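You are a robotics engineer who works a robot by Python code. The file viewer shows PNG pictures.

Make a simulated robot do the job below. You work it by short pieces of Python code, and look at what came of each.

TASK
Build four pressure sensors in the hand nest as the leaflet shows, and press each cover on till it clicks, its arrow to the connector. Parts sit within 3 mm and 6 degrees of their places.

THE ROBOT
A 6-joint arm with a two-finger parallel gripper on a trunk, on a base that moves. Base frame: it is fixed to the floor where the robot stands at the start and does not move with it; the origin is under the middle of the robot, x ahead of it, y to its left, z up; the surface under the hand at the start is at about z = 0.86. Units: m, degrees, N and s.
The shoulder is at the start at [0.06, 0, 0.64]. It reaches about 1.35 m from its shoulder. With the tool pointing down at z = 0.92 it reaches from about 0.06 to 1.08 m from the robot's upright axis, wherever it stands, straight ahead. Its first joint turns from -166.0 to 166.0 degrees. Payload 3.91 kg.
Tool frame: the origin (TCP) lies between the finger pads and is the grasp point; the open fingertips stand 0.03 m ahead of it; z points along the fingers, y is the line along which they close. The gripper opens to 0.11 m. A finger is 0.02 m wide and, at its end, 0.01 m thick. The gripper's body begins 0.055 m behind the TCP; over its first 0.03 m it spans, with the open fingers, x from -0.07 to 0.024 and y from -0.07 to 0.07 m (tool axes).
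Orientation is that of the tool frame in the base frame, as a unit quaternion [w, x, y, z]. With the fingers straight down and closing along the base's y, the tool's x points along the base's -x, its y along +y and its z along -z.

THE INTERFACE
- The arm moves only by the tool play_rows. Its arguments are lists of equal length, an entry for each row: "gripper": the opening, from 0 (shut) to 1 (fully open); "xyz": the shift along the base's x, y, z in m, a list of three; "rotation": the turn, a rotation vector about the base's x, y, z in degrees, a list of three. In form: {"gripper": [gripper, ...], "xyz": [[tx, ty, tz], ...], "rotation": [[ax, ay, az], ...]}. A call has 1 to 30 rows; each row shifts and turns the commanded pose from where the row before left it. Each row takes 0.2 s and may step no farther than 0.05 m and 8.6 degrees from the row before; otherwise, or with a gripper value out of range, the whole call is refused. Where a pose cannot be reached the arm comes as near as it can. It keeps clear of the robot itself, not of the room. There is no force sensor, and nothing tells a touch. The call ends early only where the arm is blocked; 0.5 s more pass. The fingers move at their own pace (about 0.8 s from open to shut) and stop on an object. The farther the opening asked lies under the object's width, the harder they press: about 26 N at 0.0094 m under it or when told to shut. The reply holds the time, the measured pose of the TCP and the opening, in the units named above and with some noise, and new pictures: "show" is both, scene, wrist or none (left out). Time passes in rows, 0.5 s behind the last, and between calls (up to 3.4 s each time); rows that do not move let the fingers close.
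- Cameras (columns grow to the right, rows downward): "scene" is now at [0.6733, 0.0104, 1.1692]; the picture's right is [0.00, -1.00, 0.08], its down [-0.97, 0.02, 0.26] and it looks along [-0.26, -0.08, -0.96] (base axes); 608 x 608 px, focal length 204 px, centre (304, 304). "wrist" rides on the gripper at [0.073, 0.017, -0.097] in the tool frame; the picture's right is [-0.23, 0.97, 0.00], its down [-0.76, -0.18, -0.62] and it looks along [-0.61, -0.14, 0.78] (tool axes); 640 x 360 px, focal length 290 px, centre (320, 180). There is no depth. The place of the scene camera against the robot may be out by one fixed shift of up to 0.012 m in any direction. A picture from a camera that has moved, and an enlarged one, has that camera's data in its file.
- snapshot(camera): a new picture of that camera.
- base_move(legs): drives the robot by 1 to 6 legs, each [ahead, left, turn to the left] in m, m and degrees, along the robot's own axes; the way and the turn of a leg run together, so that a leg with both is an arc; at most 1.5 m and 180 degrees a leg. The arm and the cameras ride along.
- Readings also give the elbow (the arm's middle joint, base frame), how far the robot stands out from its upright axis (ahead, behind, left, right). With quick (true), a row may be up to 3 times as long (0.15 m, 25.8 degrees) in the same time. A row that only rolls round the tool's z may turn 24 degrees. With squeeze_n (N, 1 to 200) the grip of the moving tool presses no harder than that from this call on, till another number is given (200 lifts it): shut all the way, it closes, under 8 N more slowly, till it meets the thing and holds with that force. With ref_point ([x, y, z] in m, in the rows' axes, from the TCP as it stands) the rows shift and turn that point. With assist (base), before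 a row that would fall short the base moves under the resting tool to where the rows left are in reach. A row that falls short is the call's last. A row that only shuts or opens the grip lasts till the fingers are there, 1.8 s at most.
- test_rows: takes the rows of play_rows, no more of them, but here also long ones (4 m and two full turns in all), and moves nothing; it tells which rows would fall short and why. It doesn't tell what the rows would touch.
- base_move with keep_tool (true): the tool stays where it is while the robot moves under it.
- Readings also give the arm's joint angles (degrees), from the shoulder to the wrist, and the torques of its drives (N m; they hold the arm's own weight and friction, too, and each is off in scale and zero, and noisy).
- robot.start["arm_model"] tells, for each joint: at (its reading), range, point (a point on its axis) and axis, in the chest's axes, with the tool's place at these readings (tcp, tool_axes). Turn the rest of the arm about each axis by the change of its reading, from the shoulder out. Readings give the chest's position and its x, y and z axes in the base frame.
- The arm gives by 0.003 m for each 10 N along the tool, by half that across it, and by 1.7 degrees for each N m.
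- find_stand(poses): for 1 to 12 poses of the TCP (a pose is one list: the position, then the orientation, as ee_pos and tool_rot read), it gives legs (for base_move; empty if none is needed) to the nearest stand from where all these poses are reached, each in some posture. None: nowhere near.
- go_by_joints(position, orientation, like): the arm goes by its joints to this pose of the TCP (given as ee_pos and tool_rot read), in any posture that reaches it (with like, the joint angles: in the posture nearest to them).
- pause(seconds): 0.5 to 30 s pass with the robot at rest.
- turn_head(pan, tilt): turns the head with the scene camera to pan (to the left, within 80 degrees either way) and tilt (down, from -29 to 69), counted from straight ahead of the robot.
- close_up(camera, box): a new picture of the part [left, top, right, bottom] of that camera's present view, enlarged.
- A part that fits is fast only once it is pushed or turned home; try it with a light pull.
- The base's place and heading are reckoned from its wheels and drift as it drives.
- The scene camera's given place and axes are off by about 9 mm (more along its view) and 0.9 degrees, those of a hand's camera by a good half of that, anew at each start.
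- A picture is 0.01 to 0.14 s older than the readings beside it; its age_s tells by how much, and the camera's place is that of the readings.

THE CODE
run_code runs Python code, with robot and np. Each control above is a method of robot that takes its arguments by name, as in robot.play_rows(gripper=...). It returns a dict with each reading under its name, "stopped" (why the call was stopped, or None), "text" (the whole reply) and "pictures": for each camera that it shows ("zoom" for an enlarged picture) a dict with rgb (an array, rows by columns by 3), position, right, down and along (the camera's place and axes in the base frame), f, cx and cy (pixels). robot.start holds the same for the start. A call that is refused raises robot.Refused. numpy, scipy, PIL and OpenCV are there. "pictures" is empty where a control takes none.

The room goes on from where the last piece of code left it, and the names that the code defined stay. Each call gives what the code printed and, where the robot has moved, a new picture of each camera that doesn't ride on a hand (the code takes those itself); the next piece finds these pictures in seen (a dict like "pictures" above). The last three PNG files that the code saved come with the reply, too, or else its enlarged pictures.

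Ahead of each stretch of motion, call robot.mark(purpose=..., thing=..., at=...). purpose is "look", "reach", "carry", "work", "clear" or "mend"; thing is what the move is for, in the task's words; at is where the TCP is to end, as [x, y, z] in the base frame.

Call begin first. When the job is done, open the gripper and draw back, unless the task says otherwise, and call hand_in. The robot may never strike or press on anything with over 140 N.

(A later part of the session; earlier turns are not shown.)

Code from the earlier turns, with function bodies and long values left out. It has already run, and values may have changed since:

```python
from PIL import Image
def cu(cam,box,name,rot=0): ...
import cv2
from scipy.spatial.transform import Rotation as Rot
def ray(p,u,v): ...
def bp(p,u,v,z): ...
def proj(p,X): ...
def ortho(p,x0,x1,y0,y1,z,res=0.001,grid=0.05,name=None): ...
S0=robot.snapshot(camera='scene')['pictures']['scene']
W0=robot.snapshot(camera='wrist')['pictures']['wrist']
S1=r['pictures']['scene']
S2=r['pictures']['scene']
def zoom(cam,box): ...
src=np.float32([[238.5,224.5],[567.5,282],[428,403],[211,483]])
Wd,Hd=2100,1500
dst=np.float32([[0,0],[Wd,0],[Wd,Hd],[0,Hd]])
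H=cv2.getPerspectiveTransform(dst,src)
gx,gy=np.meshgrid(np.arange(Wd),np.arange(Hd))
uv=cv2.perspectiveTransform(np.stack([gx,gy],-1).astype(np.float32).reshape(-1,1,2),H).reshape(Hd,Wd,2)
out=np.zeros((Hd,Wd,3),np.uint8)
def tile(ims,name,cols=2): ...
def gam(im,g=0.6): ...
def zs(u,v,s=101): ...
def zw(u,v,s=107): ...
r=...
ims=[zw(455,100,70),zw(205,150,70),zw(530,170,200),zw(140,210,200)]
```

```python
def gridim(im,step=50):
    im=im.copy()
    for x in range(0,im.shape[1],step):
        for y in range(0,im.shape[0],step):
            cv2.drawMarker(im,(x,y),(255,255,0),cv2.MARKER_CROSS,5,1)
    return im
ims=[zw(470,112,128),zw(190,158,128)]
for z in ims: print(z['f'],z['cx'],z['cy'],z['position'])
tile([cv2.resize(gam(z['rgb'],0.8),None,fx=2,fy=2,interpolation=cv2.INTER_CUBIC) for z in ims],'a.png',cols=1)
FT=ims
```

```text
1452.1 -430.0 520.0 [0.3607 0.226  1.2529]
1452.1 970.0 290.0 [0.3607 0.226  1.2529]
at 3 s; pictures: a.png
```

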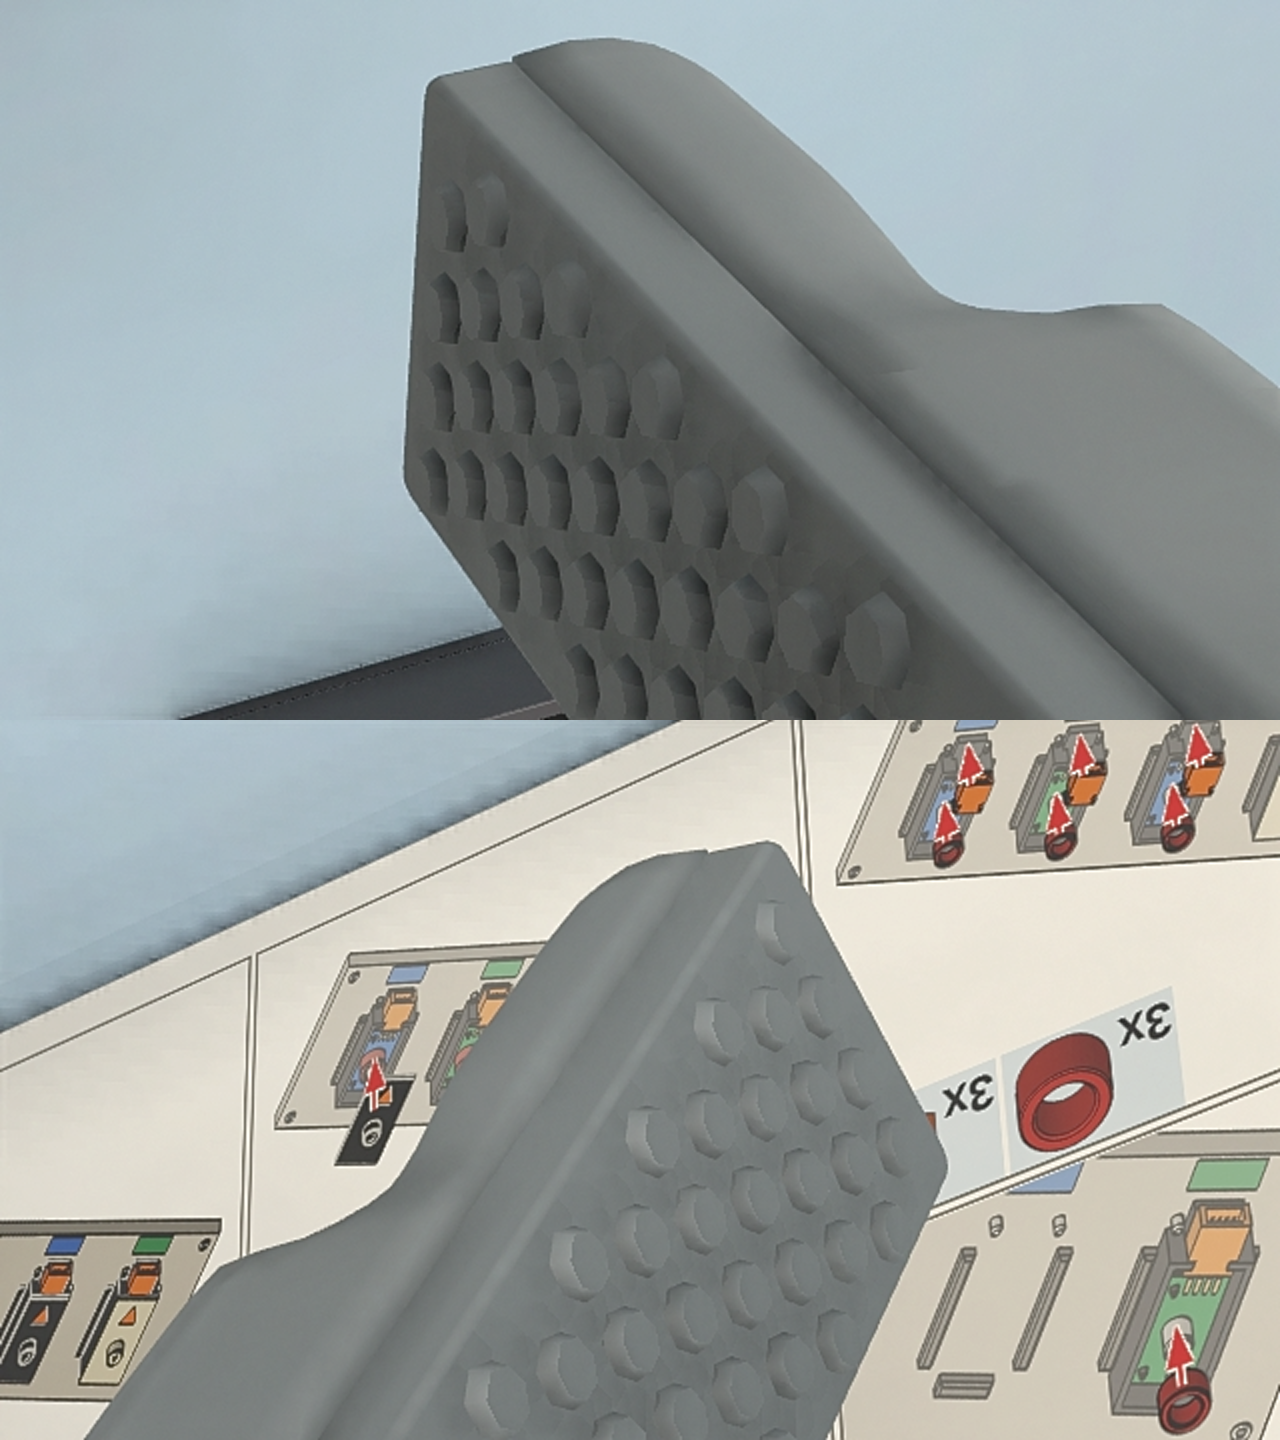

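```python
from scipy.optimize import least_squares
def camR(p): return np.stack([p['right'],p['down'],p['along']],1).astype(float)
def orth(R):
    u,s,vt=np.linalg.svd(R); return u@vt
def qR(q): return Rot.from_quat([q[1],q[2],q[3],q[0]]).as_matrix()
Rt0=qR([0,0,1,0])
Rm_nom=orth(Rt0.T@(orth(camR(W0))+orth(camR(FT[0])))/2)
tm_nom=np.array([0.073,0.017,-0.0965])
print(Rm_nom)
obs=[(FT[0],427,79,[0.01,0.05515,0.03]),(FT[0],403,486,[-0.01,0.05515,0.03]),(FT[1],776,120,[0.01,-0.05515,0.03]),(FT[1],950,446,[-0.01,-0.05515,0.03])]
def nrm(z,u,v): return np.array([(u-z['cx'])/z['f'],(v-z['cy'])/z['f']])
FO=[(nrm(z,u/2,v/2),np.array(X)) for z,u,v,X in obs]
FL=[(nrm(FT[0],280,357.5),0.05515),(nrm(FT[1],414,357.5),-0.05515)]
def res(x,w=1):
    R=Rm_nom@Rot.from_rotvec(x[3:6]).as_matrix(); t=tm_nom+x[:3]
    o=[]
    for n,X in FO:
        c=R.T@(X-t); o+=list((c[:2]/c[2]-n)*2904/3)
    for n,y in FL:
        a=R.T@(np.array([-0.01,y,0.03])-t); b=R.T@(np.array([-0.01,y,0.0])-t)
        l=np.cross(a,b); l/=np.hypot(l[0],l[1]); o.append(l@np.r_[n,1]*2904/3)
    o+=list(x[:3]/0.004)+list(x[3:6]/np.radians(0.4)*w)
    return np.array(o)
for w in (1,0.05):
    s=least_squares(res,np.zeros(6),args=(w,)); print(s.x[:3]*1000,np.degrees(s.x[3:]),s.fun.round(1))
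```

```text
[[-0.22708538 -0.76305772 -0.60512407]
 [ 0.97387213 -0.17645762 -0.14295378]
 [ 0.00230323 -0.62177618  0.78319159]]
[-8.79892708 -3.79240488  7.434269  ] [-0.27026077  0.29496944 -0.56415471] [-0.3 -2.9 -0.1  2.7 -1.4 -2.4  1.2  1.8 -0.8  1.6 -2.2 -0.9  1.9 -0.7
  0.7 -1.4]
[-8.28093776 -4.18230346  7.68135307] [-0.48406376  0.48123378 -0.52999492] [ 0.  -2.7 -0.3  2.6 -1.6 -2.5  1.   1.5 -1.   2.  -2.1 -1.   1.9 -0.1
  0.1 -0.1]
at 3 s; pictures: none, as the robot has not moved
```

```python
def res(x,w=1):
    R=Rm_nom@Rot.from_rotvec(x[3:6]).as_matrix(); t=tm_nom+x[:3]
    hw=0.01+x[6]; tz=0.03+x[7]; dy=x[8]
    o=[]
    for n,X in FO:
        X=np.array([np.sign(X[0])*hw,X[1]+np.sign(X[1])*dy,tz])
        c=R.T@(X-t); o+=list((c[:2]/c[2]-n)*2904/2)
    for n,y in FL:
        y=y+np.sign(y)*dy
        a=R.T@(np.array([-hw,y,tz])-t); b=R.T@(np.array([-hw,y,0.0])-t)
        l=np.cross(a,b); l/=np.hypot(l[0],l[1]); o.append(l@np.r_[n,1]*2904/2)
    o+=list(x[:3]/0.004)+list(x[3:6]/np.radians(0.4)*w)+[x[6]/0.002,x[7]/0.003,x[8]/0.001]
    return np.array(o)
for w in (1,0.05):
    s=least_squares(res,np.zeros(9),args=(w,)); print(s.x[:3]*1000,np.degrees(s.x[3:6]),s.x[6:]*1000,s.fun.round(1))
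```

```text
[-7.25327778 -3.16013951  3.45960336] [-0.45444031  0.18622685 -0.55363651] [-0.18422503 -1.94602694  1.05286849] [-0.6 -0.1  0.1  0.5 -0.3  0.3  0.5 -0.2  0.6 -0.1 -1.8 -0.8  0.9 -1.1
  0.5 -1.4 -0.1 -0.6  1.1]
[-6.88486623 -3.18214797  3.61317521] [-0.63428804  0.22597722 -0.53559349] [-0.186482   -2.03241103  1.04890027] [-0.3  0.   0.1  0.3 -0.5  0.3  0.4 -0.5  0.3  0.2 -1.7 -0.8  0.9 -0.1
  0.  -0.1 -0.1 -0.7  1. ]
at 3 s; pictures: none, as the robot has not moved
```

```python
import time, pickle
t0=time.time()
def mosaic(cam,s=4,box=None):
    base=robot.snapshot(camera=cam)['pictures'][cam]
    h,w=base['rgb'].shape[:2]
    out=cv2.resize(base['rgb'],(w*s,h*s),interpolation=cv2.INTER_CUBIC)
    tw,th=w/s,h/s
    for i in range(s):
        for j in range(s):
            b=[j*tw,i*th,(j+1)*tw,(i+1)*th]
            if box is not None and (b[2]<=box[0] or b[0]>=box[2] or b[3]<=box[1] or b[1]>=box[3]): continue
            z=zoom(cam,b)
            ox=int(round(base['cx']*s-z['cx'])); oy=int(round(base['cy']*s-z['cy']))
            assert abs(ox-j*w)<=1 and abs(oy-i*h)<=1,(ox,oy,z['f'])
            out[i*h:(i+1)*h,j*w:(j+1)*w]=z['rgb']
            f=z['f']
    p=dict(base); p.update(rgb=out,f=f,cx=base['cx']*s,cy=base['cy']*s,cam=cam)
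    return p
MW1=mosaic('wrist',4); MS2=mosaic('scene',4)
print(time.time()-t0,MW1['f'],MS2['f'])
# corrected wrist camera
WC=np.r_[s.x[:3],np.radians([-0.45,0.19,-0.55])]
def toolpose(p):
    Rc=orth(camR(p)); Rt=Rc@Rm_nom.T
    return np.array(p['position'])-Rt@tm_nom,Rt
def corr(p):
    t,Rt=toolpose(p)
    R=Rt@Rm_nom@Rot.from_rotvec(WC[3:6]).as_matrix()
    q=dict(p); q.update(position=t+Rt@(tm_nom+WC[:3]),right=R[:,0],down=R[:,1],along=R[:,2]); return q
ortho(corr(MW1),0.3,0.95,-0.1,0.5,0.86,res=0.0005,name='a.png')
ortho(MS2,0.3,0.95,-0.1,0.5,0.873,res=0.0005,name='b.png');
```

```text
28.442840337753296 1161.7 815.0
at 3 s; pictures: a.png, b.png
```

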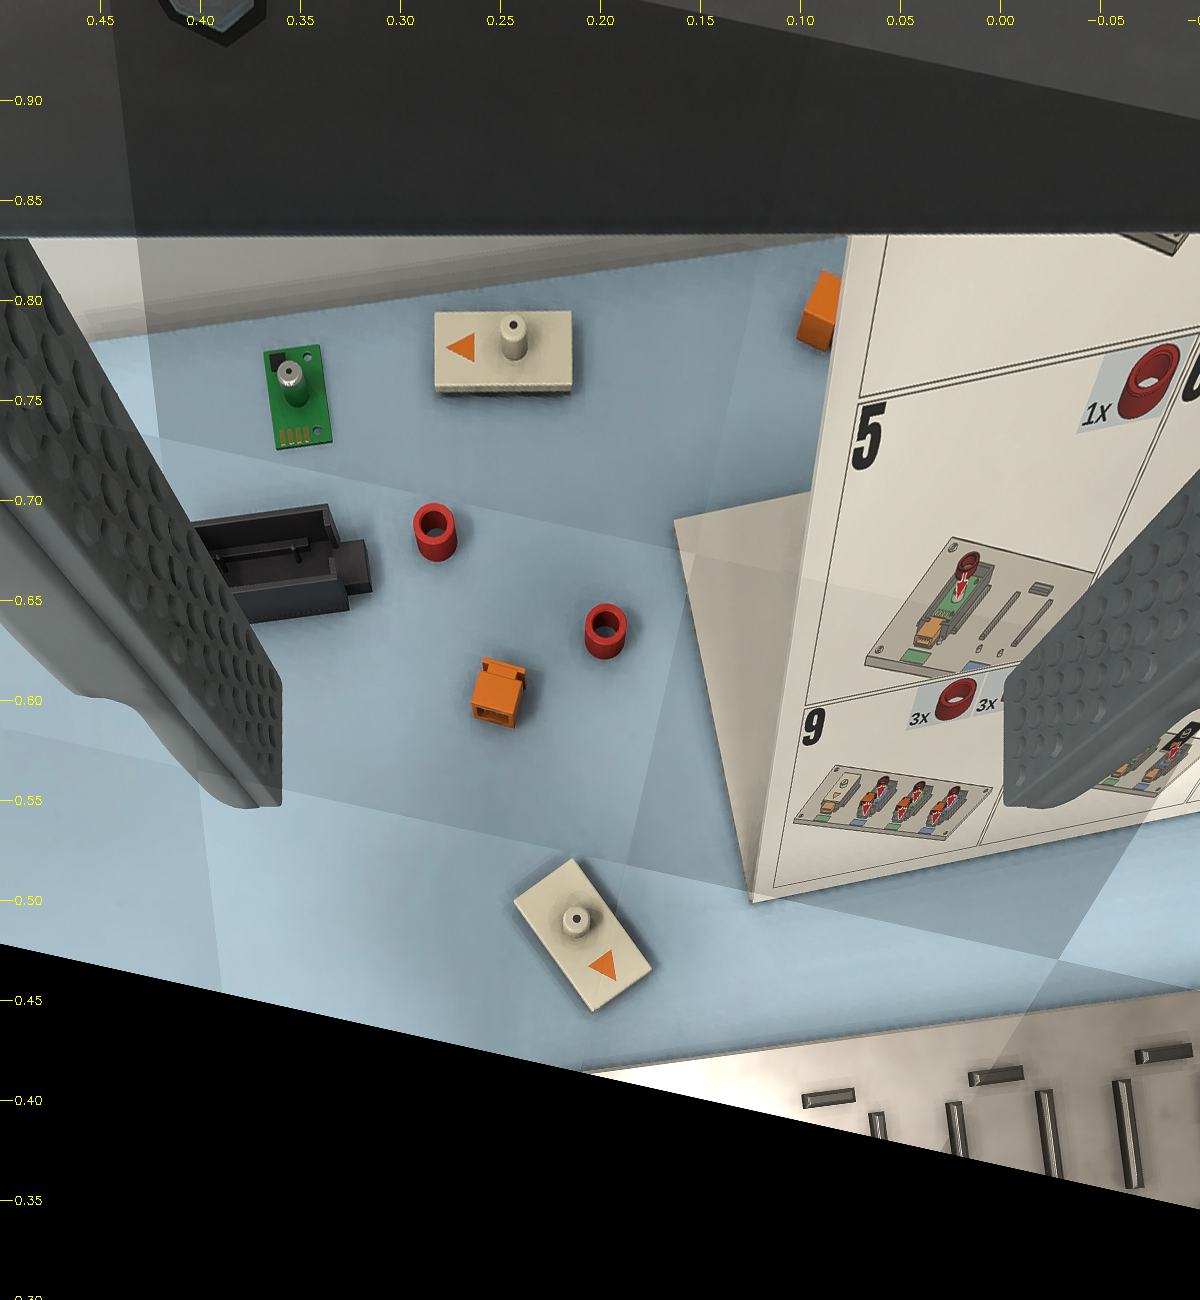

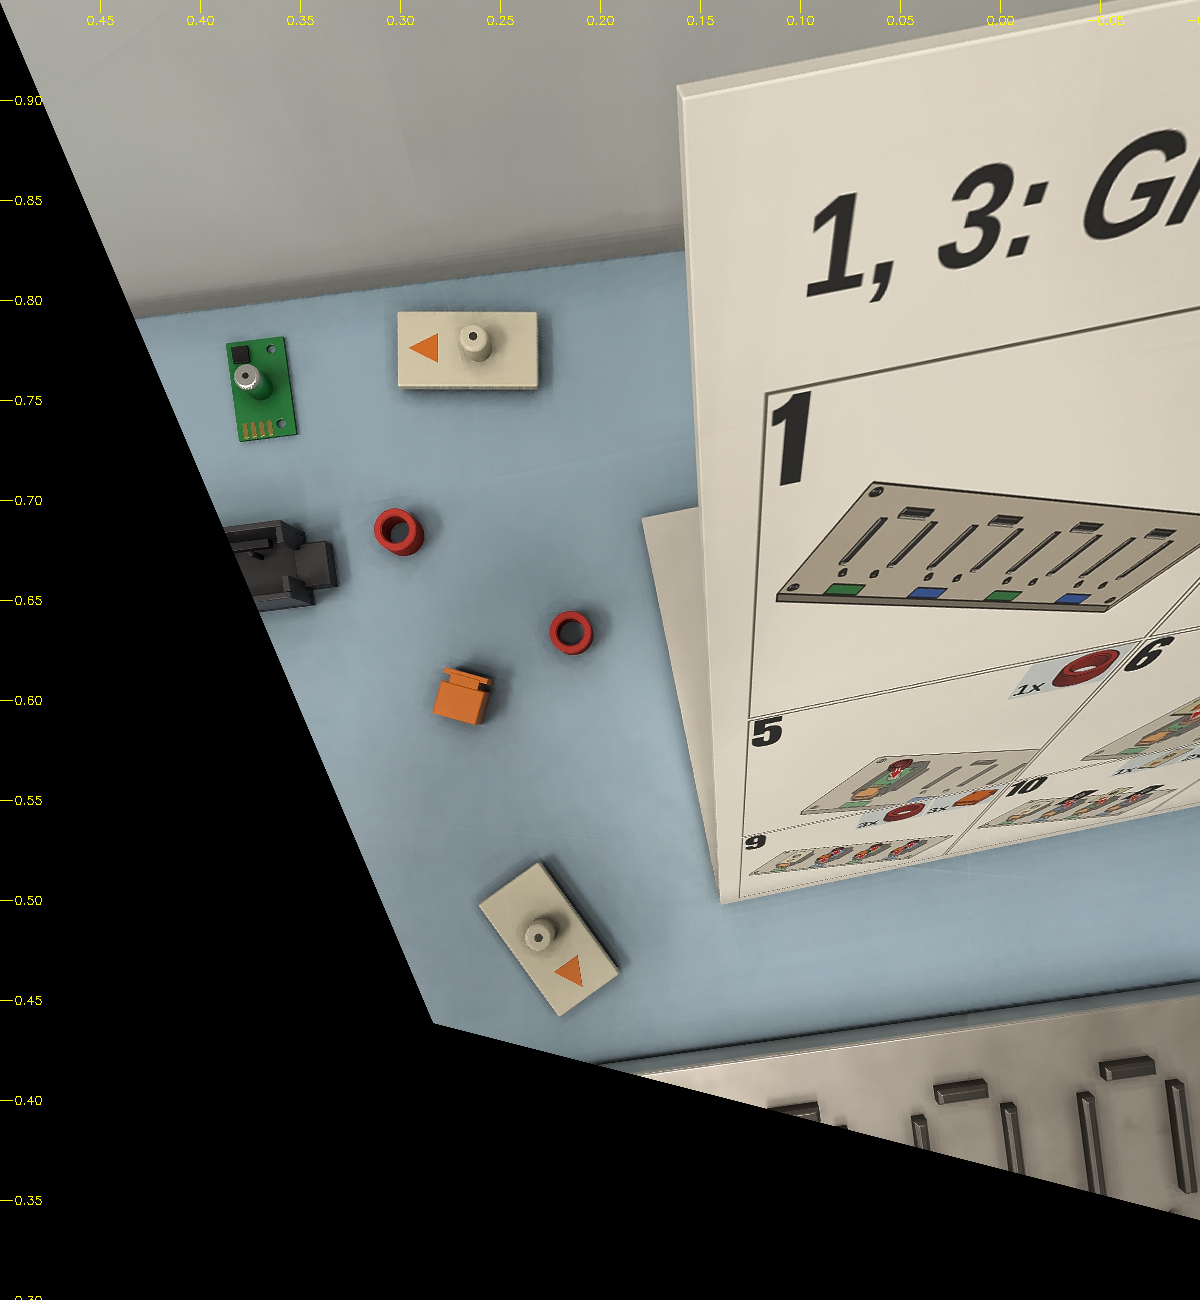

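```python
from scipy.spatial.transform import Slerp
from scipy.ndimage import gaussian_filter1d
def Rtool(yaw,lean=0,side=0):
    # yaw: heading of tool +x (deg, base); tool z down; lean about tool y, side about tool x
    c,s_=np.cos(np.radians(yaw)),np.sin(np.radians(yaw))
    R=np.array([[c,s_,0],[s_,-c,0],[0,0,-1.]])
    return R@Rot.from_euler('yx',[lean,side],degrees=True).as_matrix()
LOG=[]
class St: pass
st=St(); st.p=np.array([0.4347,0.2092,1.1565]); st.R=Rtool(180); st.g=1.0
def plan(wps,g=None,v=0.045,w=8.0,blend=0.03,gspan=(0,1),start=None,ramp=2.0):
    P=[st.p if start is None else start[0]]+[np.array(a,float) for a,b in wps]; Rs=[st.R if start is None else start[1]]
    for a,b in wps: Rs.append(Rs[-1] if b is None else b)
    pts=[P[0]];qs=[Rot.from_matrix(Rs[0]).as_quat()]
    ds=0.05
    for i in range(len(P)-1):
        rv=Rot.from_matrix(Rs[i+1]@Rs[i].T).as_rotvec()
        c=max(np.linalg.norm(P[i+1]-P[i])/v,np.degrees(np.linalg.norm(rv))/w,1e-6)
        n=max(1,int(np.ceil(c/ds)))
        for k in range(1,n+1):
            pts.append(P[i]+(P[i+1]-P[i])*k/n)
            q=(Rot.from_rotvec(rv*k/n)*Rot.from_matrix(Rs[i])).as_quat()
            qs.append(q if q@qs[-1]>0 else -q)
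    A=np.c_[np.array(pts),np.array(qs)]
    if len(P)>2 and blend>0:
        sg=blend/v/ds/2; m=min(int(4*sg)+1,len(A)-1)
        E=np.r_[2*A[0]-A[m:0:-1],A,2*A[-1]-A[-2:-m-2:-1]]
        A=gaussian_filter1d(E,sg,axis=0,truncate=min(4,m/sg))[m:-m]
    L=(len(A)-1)*ds
    n=max(1,int(np.ceil(L+(ramp if L>1 else ramp*L))))
    t=(np.arange(n)+0.5); vel=np.minimum(1,np.minimum(t,n-t)/max(ramp,1e-6)); cs=np.r_[0,np.cumsum(vel)]; cs=cs/cs[-1]*(len(A)-1)
    B=np.stack([np.interp(cs,np.arange(len(A)),A[:,j]) for j in range(7)],1)
    B[0,:3]=P[0];B[-1,:3]=P[-1]
    RR=[Rot.from_quat(b[3:]) for b in B]; RR[0]=Rot.from_matrix(Rs[0]); RR[-1]=Rot.from_matrix(Rs[-1])
    xyz=np.diff(B[:,:3],axis=0); rot=np.array([(RR[i+1]*RR[i].inv()).as_rotvec(degrees=True) for i in range(n)])
    g1=st.g if g is None else g
    fr=np.clip(((np.arange(n)+1)/n-gspan[0])/max(gspan[1]-gspan[0],1e-6),0,1)
    gr=st.g+(g1-st.g)*fr
    return dict(gripper=[float(x) for x in gr],xyz=xyz.tolist(),rotation=rot.tolist()),P[-1],Rs[-1],g1,B
def show(r):
    print('t',r.get('time_s'),'pos',r['ee_pos'],'cmd',st.p.round(4),'w',r['width'],'stop',r['stopped'])
    Rm=qR(r['tool_rot']); print(' rot err',Rot.from_matrix(Rm@st.R.T).as_rotvec(degrees=True).round(2),'q',r['joint angles'],'tq',r['joint torques'],'out',r['stands out'],'elbow',r['elbow'])
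def play(rows,**kw):
    n=len(rows['gripper']); r=None
    for i in range(0,n,30):
        r=robot.play_rows(**{k:v[i:i+30] for k,v in rows.items()},**kw)
        LOG.append({k:v for k,v in r.items() if k!='pictures'})
        if r['stopped']: print('STOPPED',r['stopped'],r['text']); break
    return r
def go(wps,g=None,kw={},quiet=False,**k):
    rows,p,R,g1,B=plan(wps,g,**k)
    r=play(rows,**kw)
    st.p,st.R,st.g=p,R,g1; st.r=r
    if r['stopped']: st.p=np.array(r['ee_pos']); st.R=qR(r['tool_rot'])
    if not quiet: print(len(rows['gripper']),'rows'); show(r)
    return r
def test(wps,**k):
    rows=plan(wps,**k)[0]; print(robot.test_rows(**{a:b[:30] for a,b in rows.items()})['text'])
wp=[([0.665,0.37,1.12],Rtool(277.5))]
rows=plan(wp,g=0.65)[0]; print(len(rows['gripper']),np.linalg.norm(rows['xyz'],axis=1).round(3),np.linalg.norm(rows['rotation'],axis=1).round(1))
test(wp)
robot.mark(purpose='reach',thing='housing',at=[0.665,0.37,0.90])
r=robot.turn_head(pan=-4.6,tilt=14.8); print(r['stands out'],r['ee_pos'],r['head pan, tilt'])
MS1=mosaic('scene',4,box=[0,0,608,456]); MS1['r']={k:v for k,v in r.items() if k!='pictures'}
print({a:b for a,b in MS1.items() if a not in('rgb','r')})
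r=go(wp,g=0.65)
Image.fromarray(robot.snapshot(camera='wrist')['pictures']['wrist']['rgb']).resize((1280,720),Image.LANCZOS).save('w.png')
```

```text
15 [0.005 0.016 0.022 0.022 0.022 0.022 0.022 0.022 0.022 0.022 0.022 0.022
 0.022 0.016 0.005] [1.9 5.6 7.5 7.5 7.5 7.5 7.5 7.5 7.5 7.5 7.5 7.5 7.5 5.6 1.9]
every row is in reach
[0.713, 0.305, 0.305, 0.305] [0.4346, 0.2093, 1.1568] [-4.7, 14.8]
{'position': array([0.5141, 0.1997, 1.1689]), 'right': array([ 0.    , -0.9966,  0.0819]), 'down': array([-0.9664,  0.021 ,  0.2561]), 'along': array([-0.257 , -0.0791, -0.9632]), 'f': 815.0, 'cx': 1216.0, 'cy': 1216.0, 'age_s': 0.055, 'cam': 'scene'}
15 rows
t 9.3 pos [0.6627, 0.3698, 1.1203] cmd [0.665 0.37  1.12 ] w 0.0713 stop None
 rot err [-0.1   0.24  0.04] q [-13.4, 20.5, 0.0, 58.4, -0.1, 101.0, -84.1] tq [-0.29, -46.34, -0.11, -20.16, -0.09, 0.18, -0.05] out [0.882, 0.305, 0.305, 0.305] elbow [0.1471, 0.2467, 1.1799]
at 9 s; pictures: scene, w.png
```

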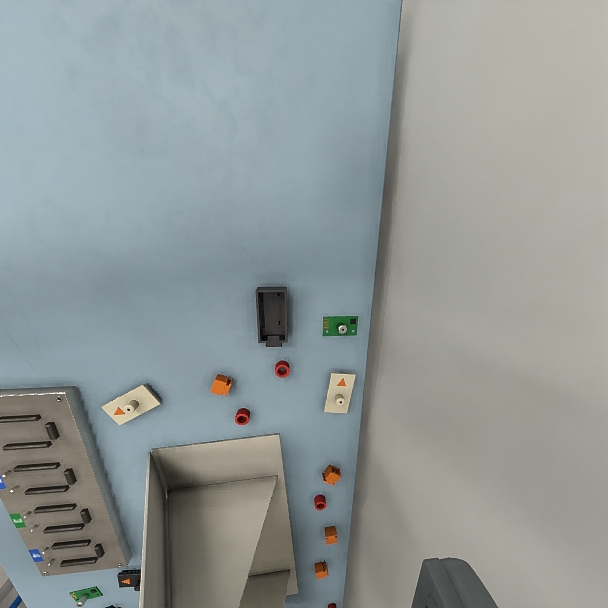

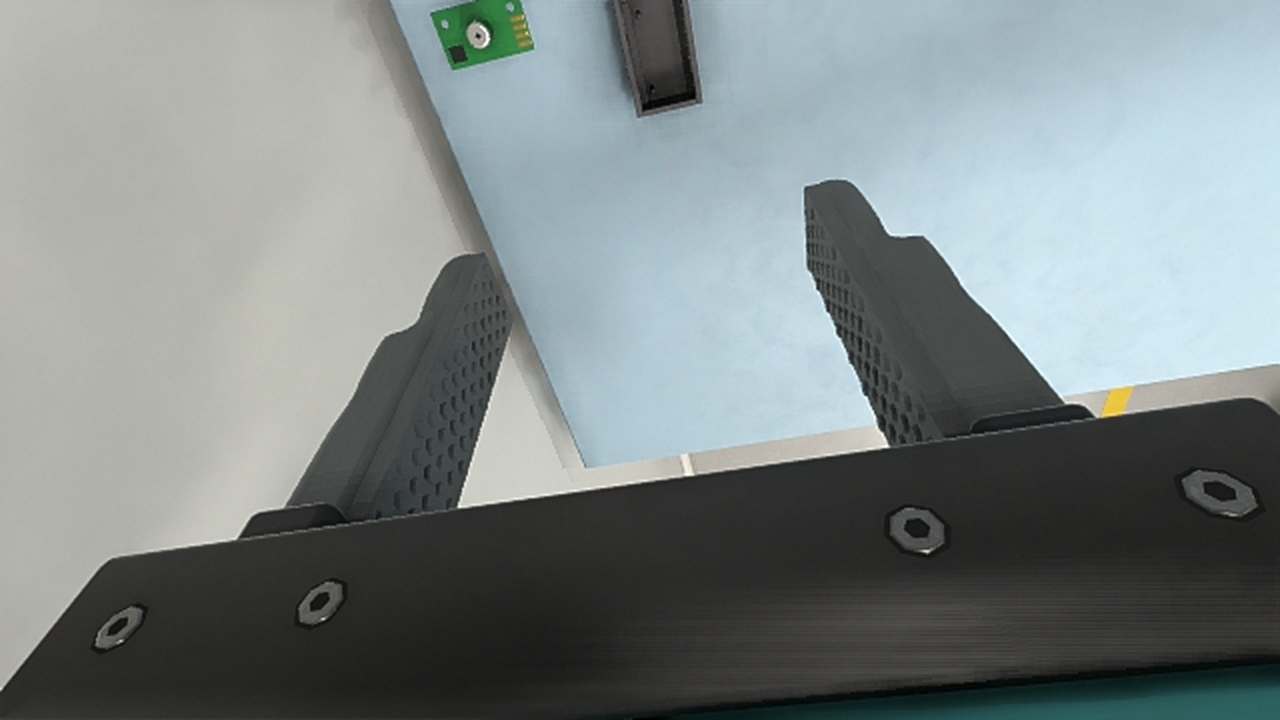

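```python
MW2=mosaic('wrist',4,box=[160,0,480,260]); MS3=mosaic('scene',4,box=[0,200,456,608]); MW2['r']=MS3['r']=LOG[-1]
z=zw(300,225,107)
Image.fromarray(cv2.resize(z['rgb'],None,fx=2,fy=2)).save('a.png'); ZW=z
ortho(MS3,0.25,1.0,-0.45,0.5,0.873,res=0.0007,name='b.png')
Image.fromarray(MS3['rgb'][1600:,400:1700]).save('c.png')
```

```text
at 9 s; pictures: a.png, b.png, c.png
```

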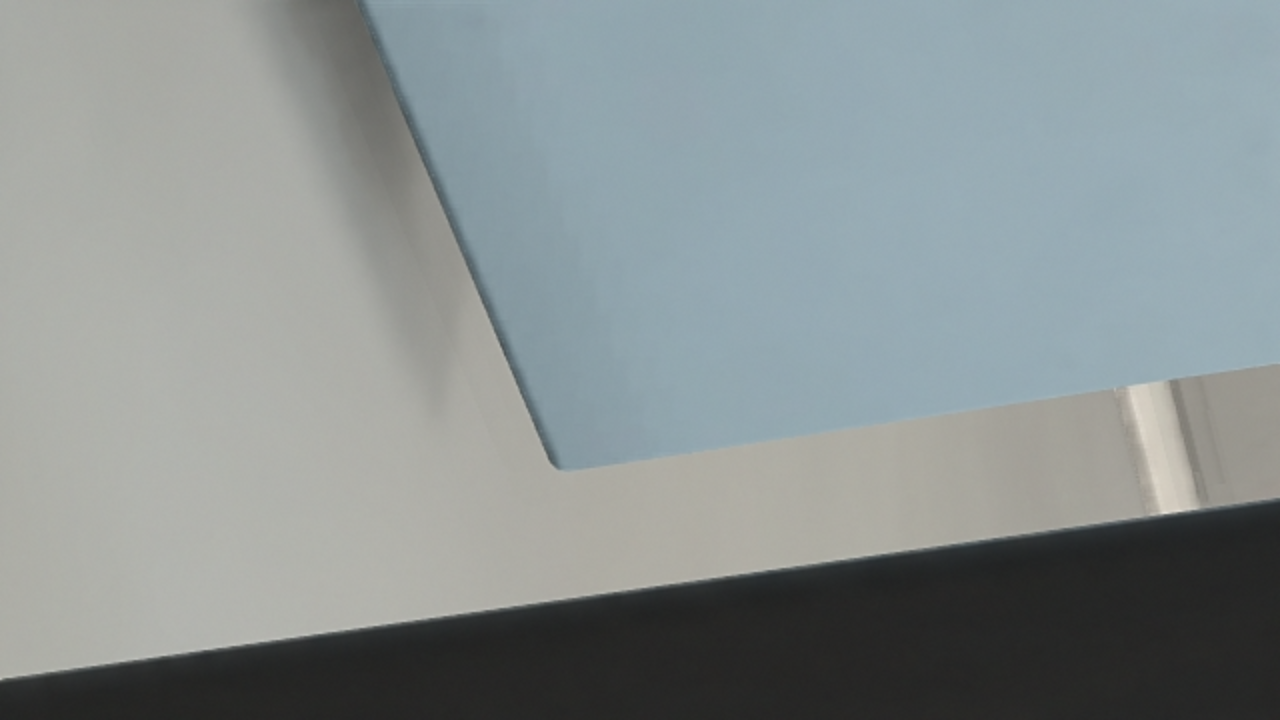

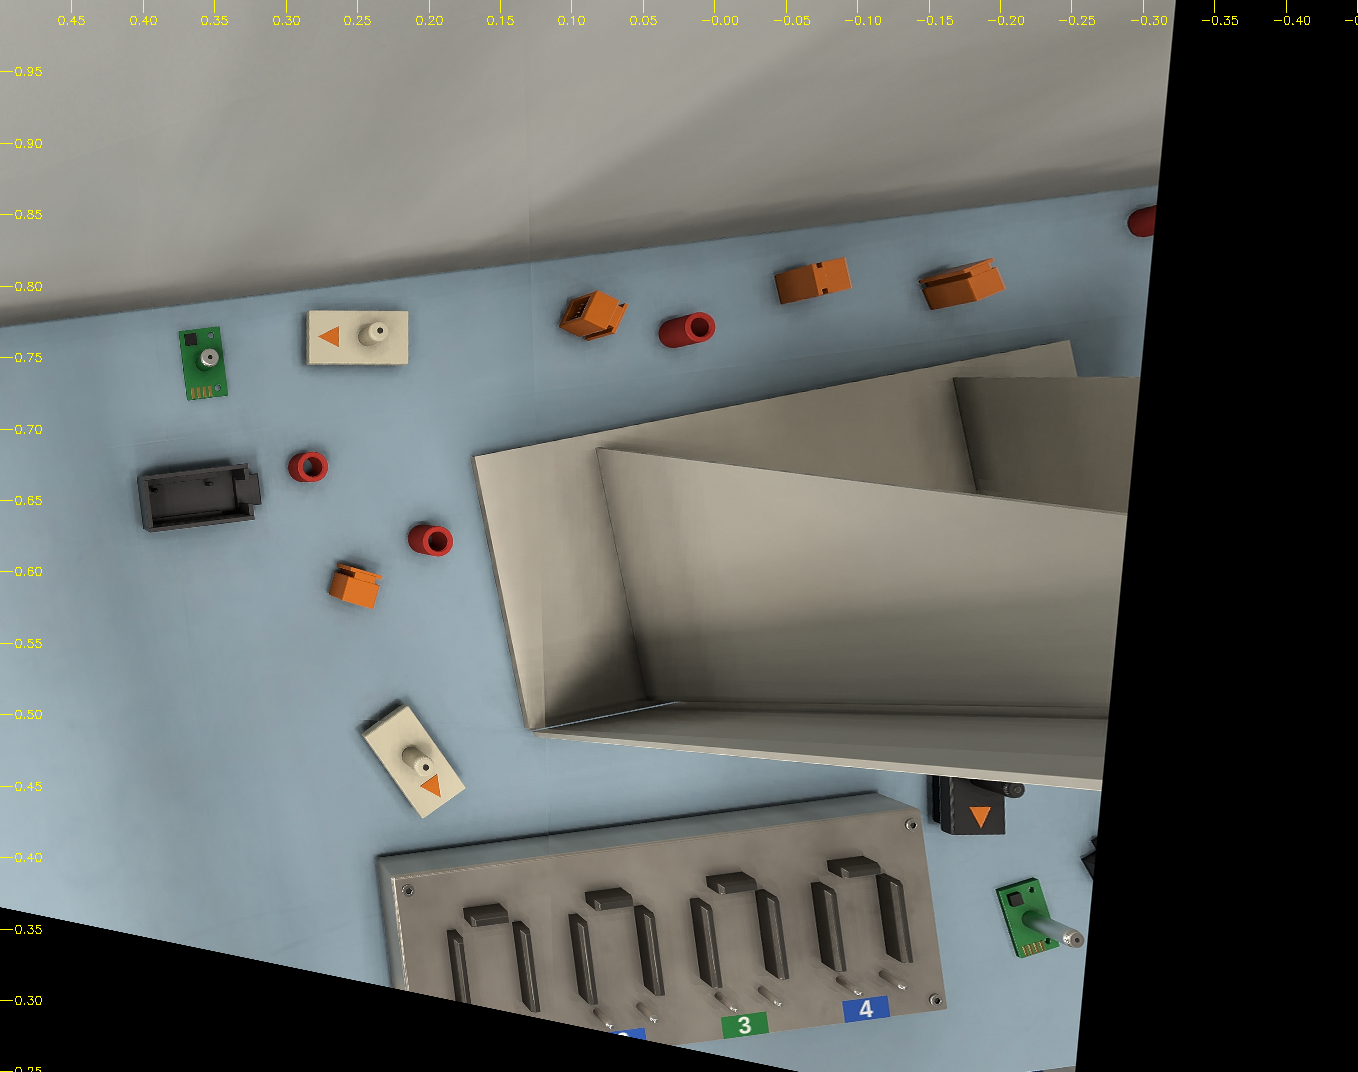

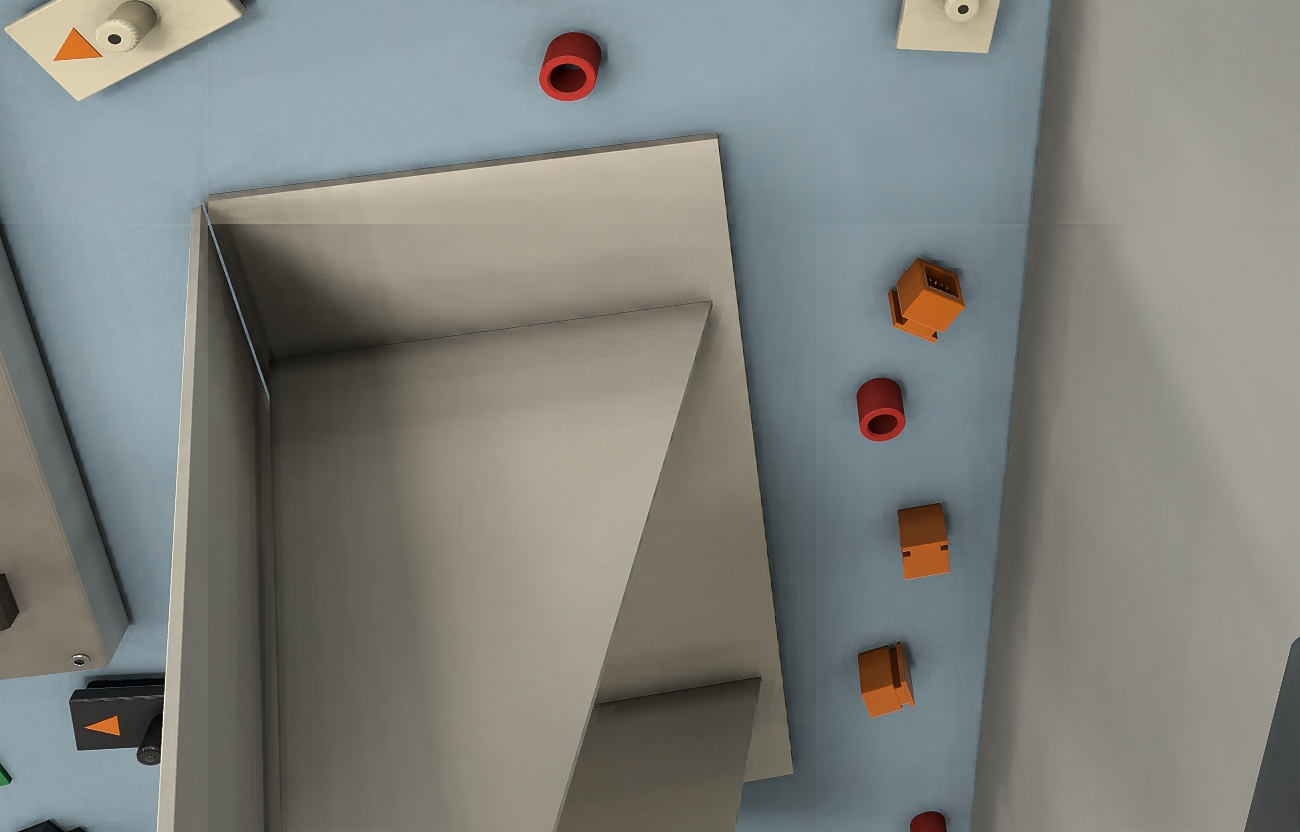

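```python
c=corr(ZW)
for u,v in [(1178,378),(1203,505)]: print('floor line',bp(c,u/2,v/2,0.0).round(3))
for u,v in [(1125,388),(1148,512)]: print('skirt top z=.1',bp(c,u/2,v/2,0.1).round(3),bp(c,u/2,v/2,0.08).round(3))
for u,v in [(360,0),(555,468),(1280,364)]: print('table',bp(c,u/2,v/2,0.86).round(3))
for u,v in [(498,400),(488,490),(503,400)]: print('right floor',bp(MS1,u*4,v*4,0.0).round(3))
print('table corners', bp(S1,27,466,0.873).round(3), bp(S0,565,428,0.873).round(3))
ortho(MS1,0.2,0.75,-0.25,0.48,0.873,res=0.0005,name='a.png')
Image.fromarray(MS1['rgb'][1100:1650,1000:2050]).save('b.png')
Image.fromarray(MS3['rgb'][1080:1750,350:1550]).save('c.png')
```

```text
floor line [0.624 1.652 0.   ]
floor line [0.615 1.752 0.   ]
skirt top z=.1 [0.652 1.545 0.1  ] [0.652 1.567 0.08 ]
skirt top z=.1 [0.645 1.636 0.1  ] [0.645 1.66  0.08 ]
table [0.757 0.609 0.86 ]
table [0.744 0.706 0.86 ]
table [0.634 0.693 0.86 ]
right floor [-0.575 -1.357  0.   ]
right floor [-1.518 -1.512  0.   ]
right floor [-0.578 -1.398  0.   ]
table corners [0.166 0.64  0.873] [ 0.318 -0.553  0.873]
at 9 s; pictures: a.png, b.png, c.png
```

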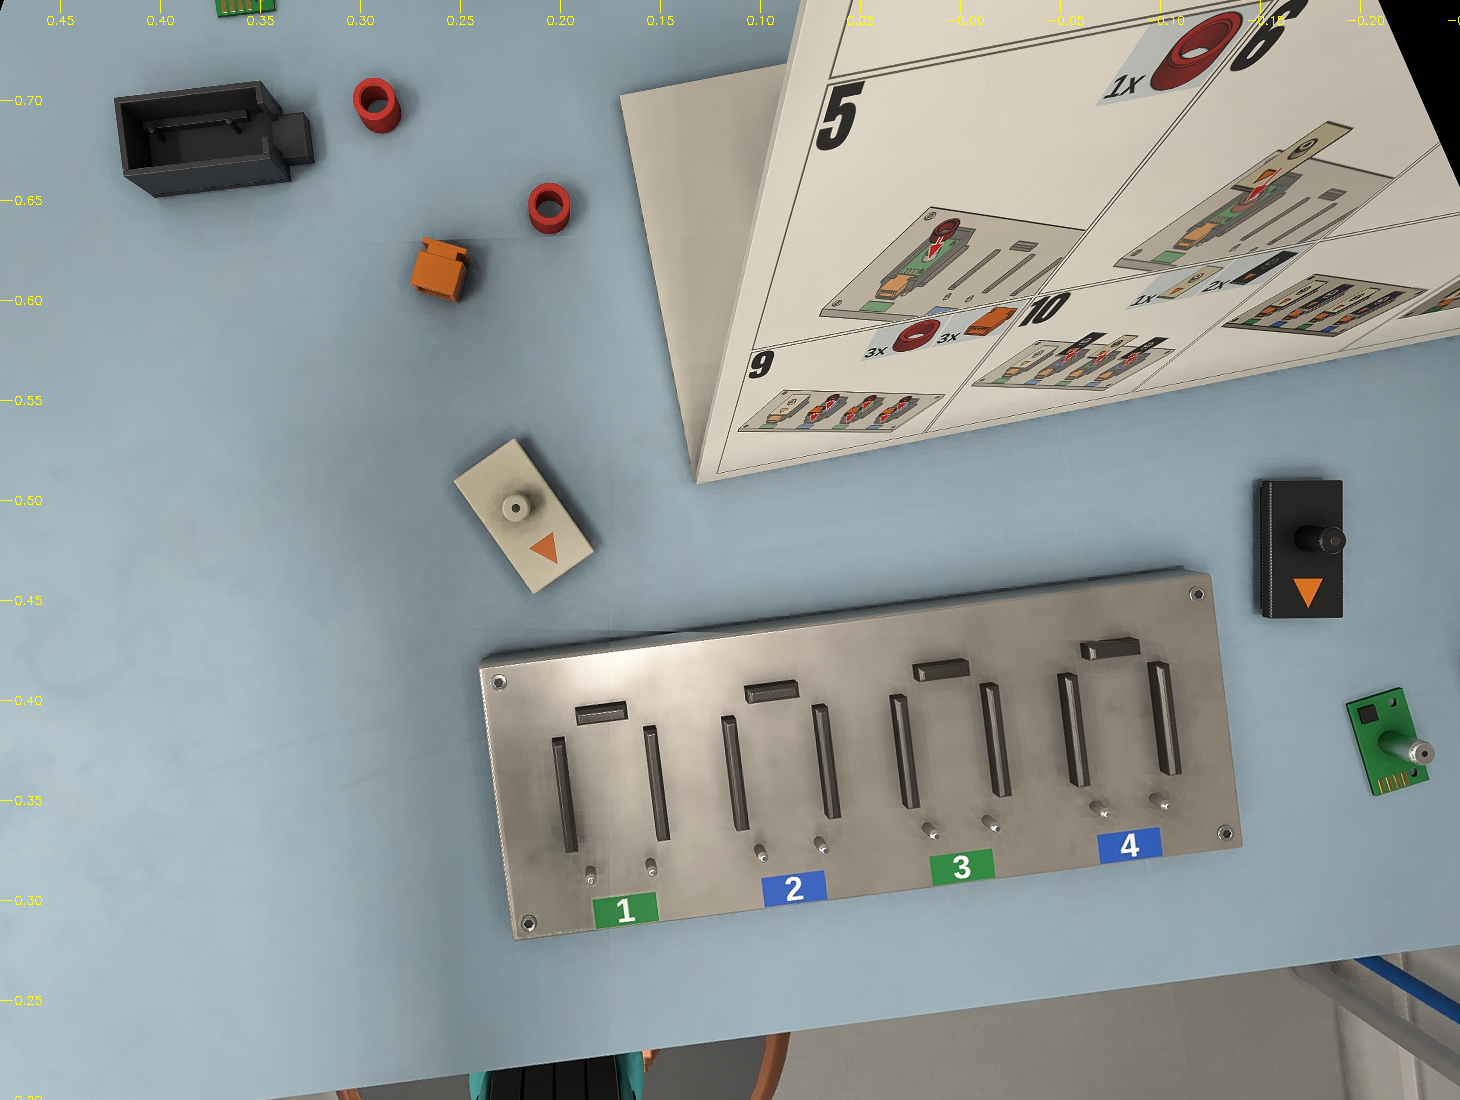

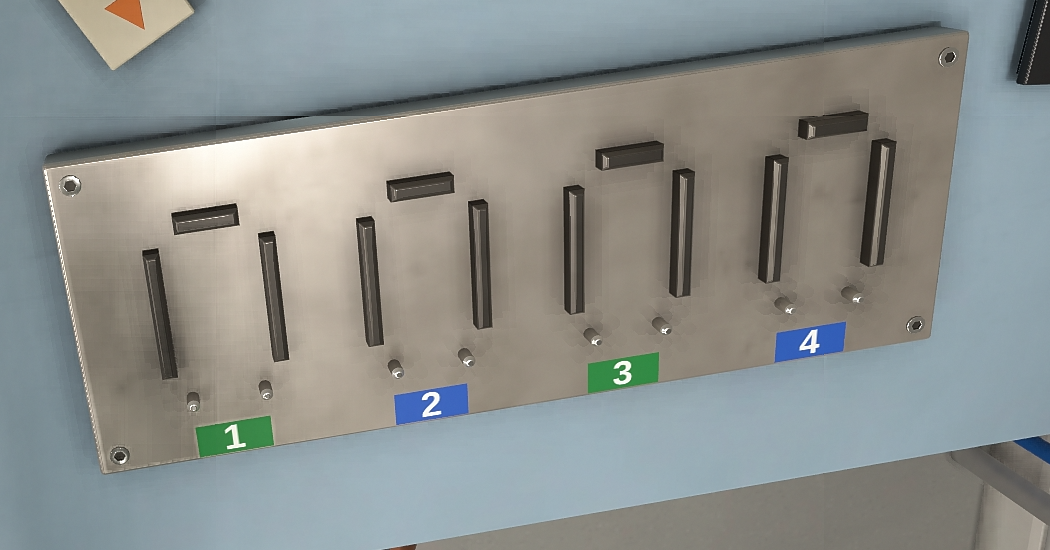

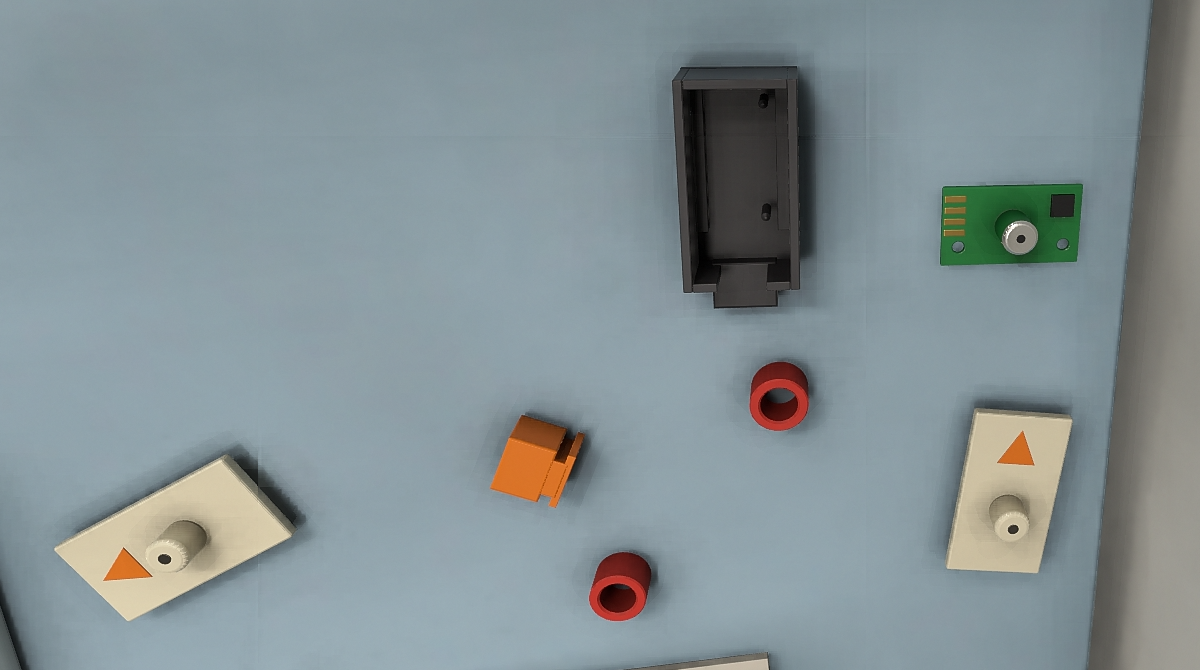

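```python
def blob(p,u,v,r=10,dark=True,it=3):
    g=p['rgb'].astype(float).mean(2)
    for _ in range(it):
        x0,y0=int(round(u))-r,int(round(v))-r
        w=g[max(y0,0):y0+2*r+1,max(x0,0):x0+2*r+1]; x0=max(x0,0); y0=max(y0,0)
        if not dark: w=255-w
        lo=np.percentile(w,3); hi=np.percentile(w,75); th=(lo+hi)/2
        n,lab=cv2.connectedComponents((w<th).astype(np.uint8))
        yy,xx=np.mgrid[:w.shape[0],:w.shape[1]]
        d=(xx+x0+.5-u)**2+(yy+y0+.5-v)**2; d[lab==0]=1e9
        m=lab==lab.flat[np.argmin(d)]
        m=cv2.dilate(m.astype(np.uint8),np.ones((3,3)))>0
        wt=np.clip((hi-w)/(hi-lo)*1.5-0.25,0,1)*m
        u=(wt*xx).sum()/wt.sum()+x0+.5; v=(wt*yy).sum()/wt.sum()+y0+.5
    return np.array([u,v])
def tri(p,pts):
    pts=np.array(pts,float); x0,y0=(pts.min(0)-15).astype(int); x1,y1=(pts.max(0)+15).astype(int)
    w=p['rgb'][y0:y1,x0:x1].astype(np.float32); k=6
    w=cv2.resize(w,None,fx=k,fy=k,interpolation=cv2.INTER_CUBIC)
    s_=(w[...,0]-w[...,2])/(w[...,0]+20); th=(np.percentile(s_,20)+np.percentile(s_,97))/2
    cs,_=cv2.findContours((s_>th).astype(np.uint8),cv2.RETR_EXTERNAL,cv2.CHAIN_APPROX_NONE)
    c=(max(cs,key=len)[:,0,:]+0.5)/k+[x0,y0]
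    L=[]
    for i in range(3):
        a,b=pts[i],pts[(i+1)%3]; d=(b-a)/np.linalg.norm(b-a); t=(c-a)@d/np.linalg.norm(b-a); e=np.abs((c-a)@[-d[1],d[0]])
        q=c[(t>0.2)&(t<0.8)&(e<5)]; m=q.mean(0); n=np.linalg.svd(q-m,full_matrices=False)[2][1]; L.append(np.r_[n,-n@m])
    return [ (lambda h:h[:2]/h[2])(np.cross(L[i-1],L[i])) for i in range(3)]
OBS=[]  # (view, name, normalised xy, weight px)
def addo(vn,p,name,uv,sig=0.5): OBS.append((vn,name,nrm(p,*uv),sig/p['f']))
def o2p(p,x1,y1,z,res,c,r): return proj(p,[x1-r*res,y1-c*res,z])
VIEWS={'W1':(MW1,'A','w'),'S2':(MS2,'A','s2'),'S1':(MS1,'A','s'),'W2':(MW2,'B','w'),'S3':(MS3,'B','s')}
def addset(vn,f,dots,tris,bright={}):
    p=VIEWS[vn][0]
    for k,(c,r) in dots.items(): addo(vn,p,k,blob(p,*f(c,r),r=9 if k[0]!='s' else 8),0.5 if k[0]=='d' else 1.0)
    for k,(c,r) in bright.items(): addo(vn,p,k,f(c,r),1.5)
    for k,t in tris.items():
        for i,uv in enumerate(tri(p,[f(*x) for x in t])): addo(vn,p,k+str(i),uv,0.7)
addset('W1',lambda c,r:o2p(corr(MW1),0.95,0.5,0.86,0.0005,c,r),dict(dA=(576,918),dB=(513,324),dG=(289,371)),dict(A=[(616,981),(611,950),(589,966)],B=[(446,347),(474,361),(474,333)]),dict(hG1=(317,431),hG2=(307,356),L1=(753,902),L2=(674,520)))
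addset('S2',lambda c,r:o2p(MS2,0.95,0.5,0.873,0.0005,c,r),dict(dA=(538,938),dB=(473,336),dG=(245,376)),dict(A=[(582,987),(577,955),(555,971)],B=[(409,347),(438,362),(438,334)]),dict(hG1=(282,424),hG2=(272,349),L1=(720,904),L2=(642,519),LT=(677,86)))
addset('S1',lambda c,r:o2p(MS1,0.75,0.48,0.873,0.0005,c,r),dict(dA=(516,508),s1=(499,682),s2=(528,923),s3=(1198,594),s4=(1226,833),dG2=(1425,754)),dict(A=[(557,564),(553,532),(529,548)],K=[(1308,608),(1322,579),(1294,579)]),dict(L1=(696,483),L2=(620,95)))
addset('S3',lambda c,r:np.array([c+350.5,r+1080.5]),dict(dA=(164,559),dB=(1013,529),dG=(1021,239)),dict(A=[(104,581),(152,577),(124,547)],B=[(1023,431),(997,463),(1035,465)]),dict(hG1=(958,247),hG2=(1063,244)))
addset('S3',lambda c,r:o2p(MS3,1.0,0.5,0.873,0.0007,c,r),dict(s1=(408,890),s3=(911,825),s4=(936,1000),dG2=(1077,940)),dict(K=[(981,828),(991,807),(969,807)]),dict(L2=(475,457)))
addset('W2',lambda c,r:np.array([c*2+1.,r*2+1.]),dict(dG=(479,36)),{},dict(hG1=(510,7),hG2=(444,24)))
def crops(vns,name,R=24,k=3):
    ims=[]
    for vn,nm,n,sg in OBS:
        if vn not in vns: continue
        p=VIEWS[vn][0]; u,v=n*p['f']+[p['cx'],p['cy']]
        M=np.float32([[k,0,R*k-(u-.5)*k],[0,k,R*k-(v-.5)*k]])
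        im=cv2.warpAffine(p['rgb'],M,(2*R*k,2*R*k),flags=cv2.INTER_CUBIC)
        cv2.drawMarker(im,(R*k,R*k),(0,255,255),cv2.MARKER_CROSS,9,1); cv2.putText(im,vn+' '+nm,(2,12),0,0.45,(255,0,255),1); ims.append(im)
    tile(ims,name,cols=10)
crops(VIEWS,'a.png')
Image.fromarray(MW2['rgb'][0:900,800:1900]).save('b.png')
Image.fromarray(MS3['rgb'][2150:,1550:2100]).resize((1100,564)).save('c.png')
```

```text
at 9 s; pictures: a.png, b.png, c.png
```

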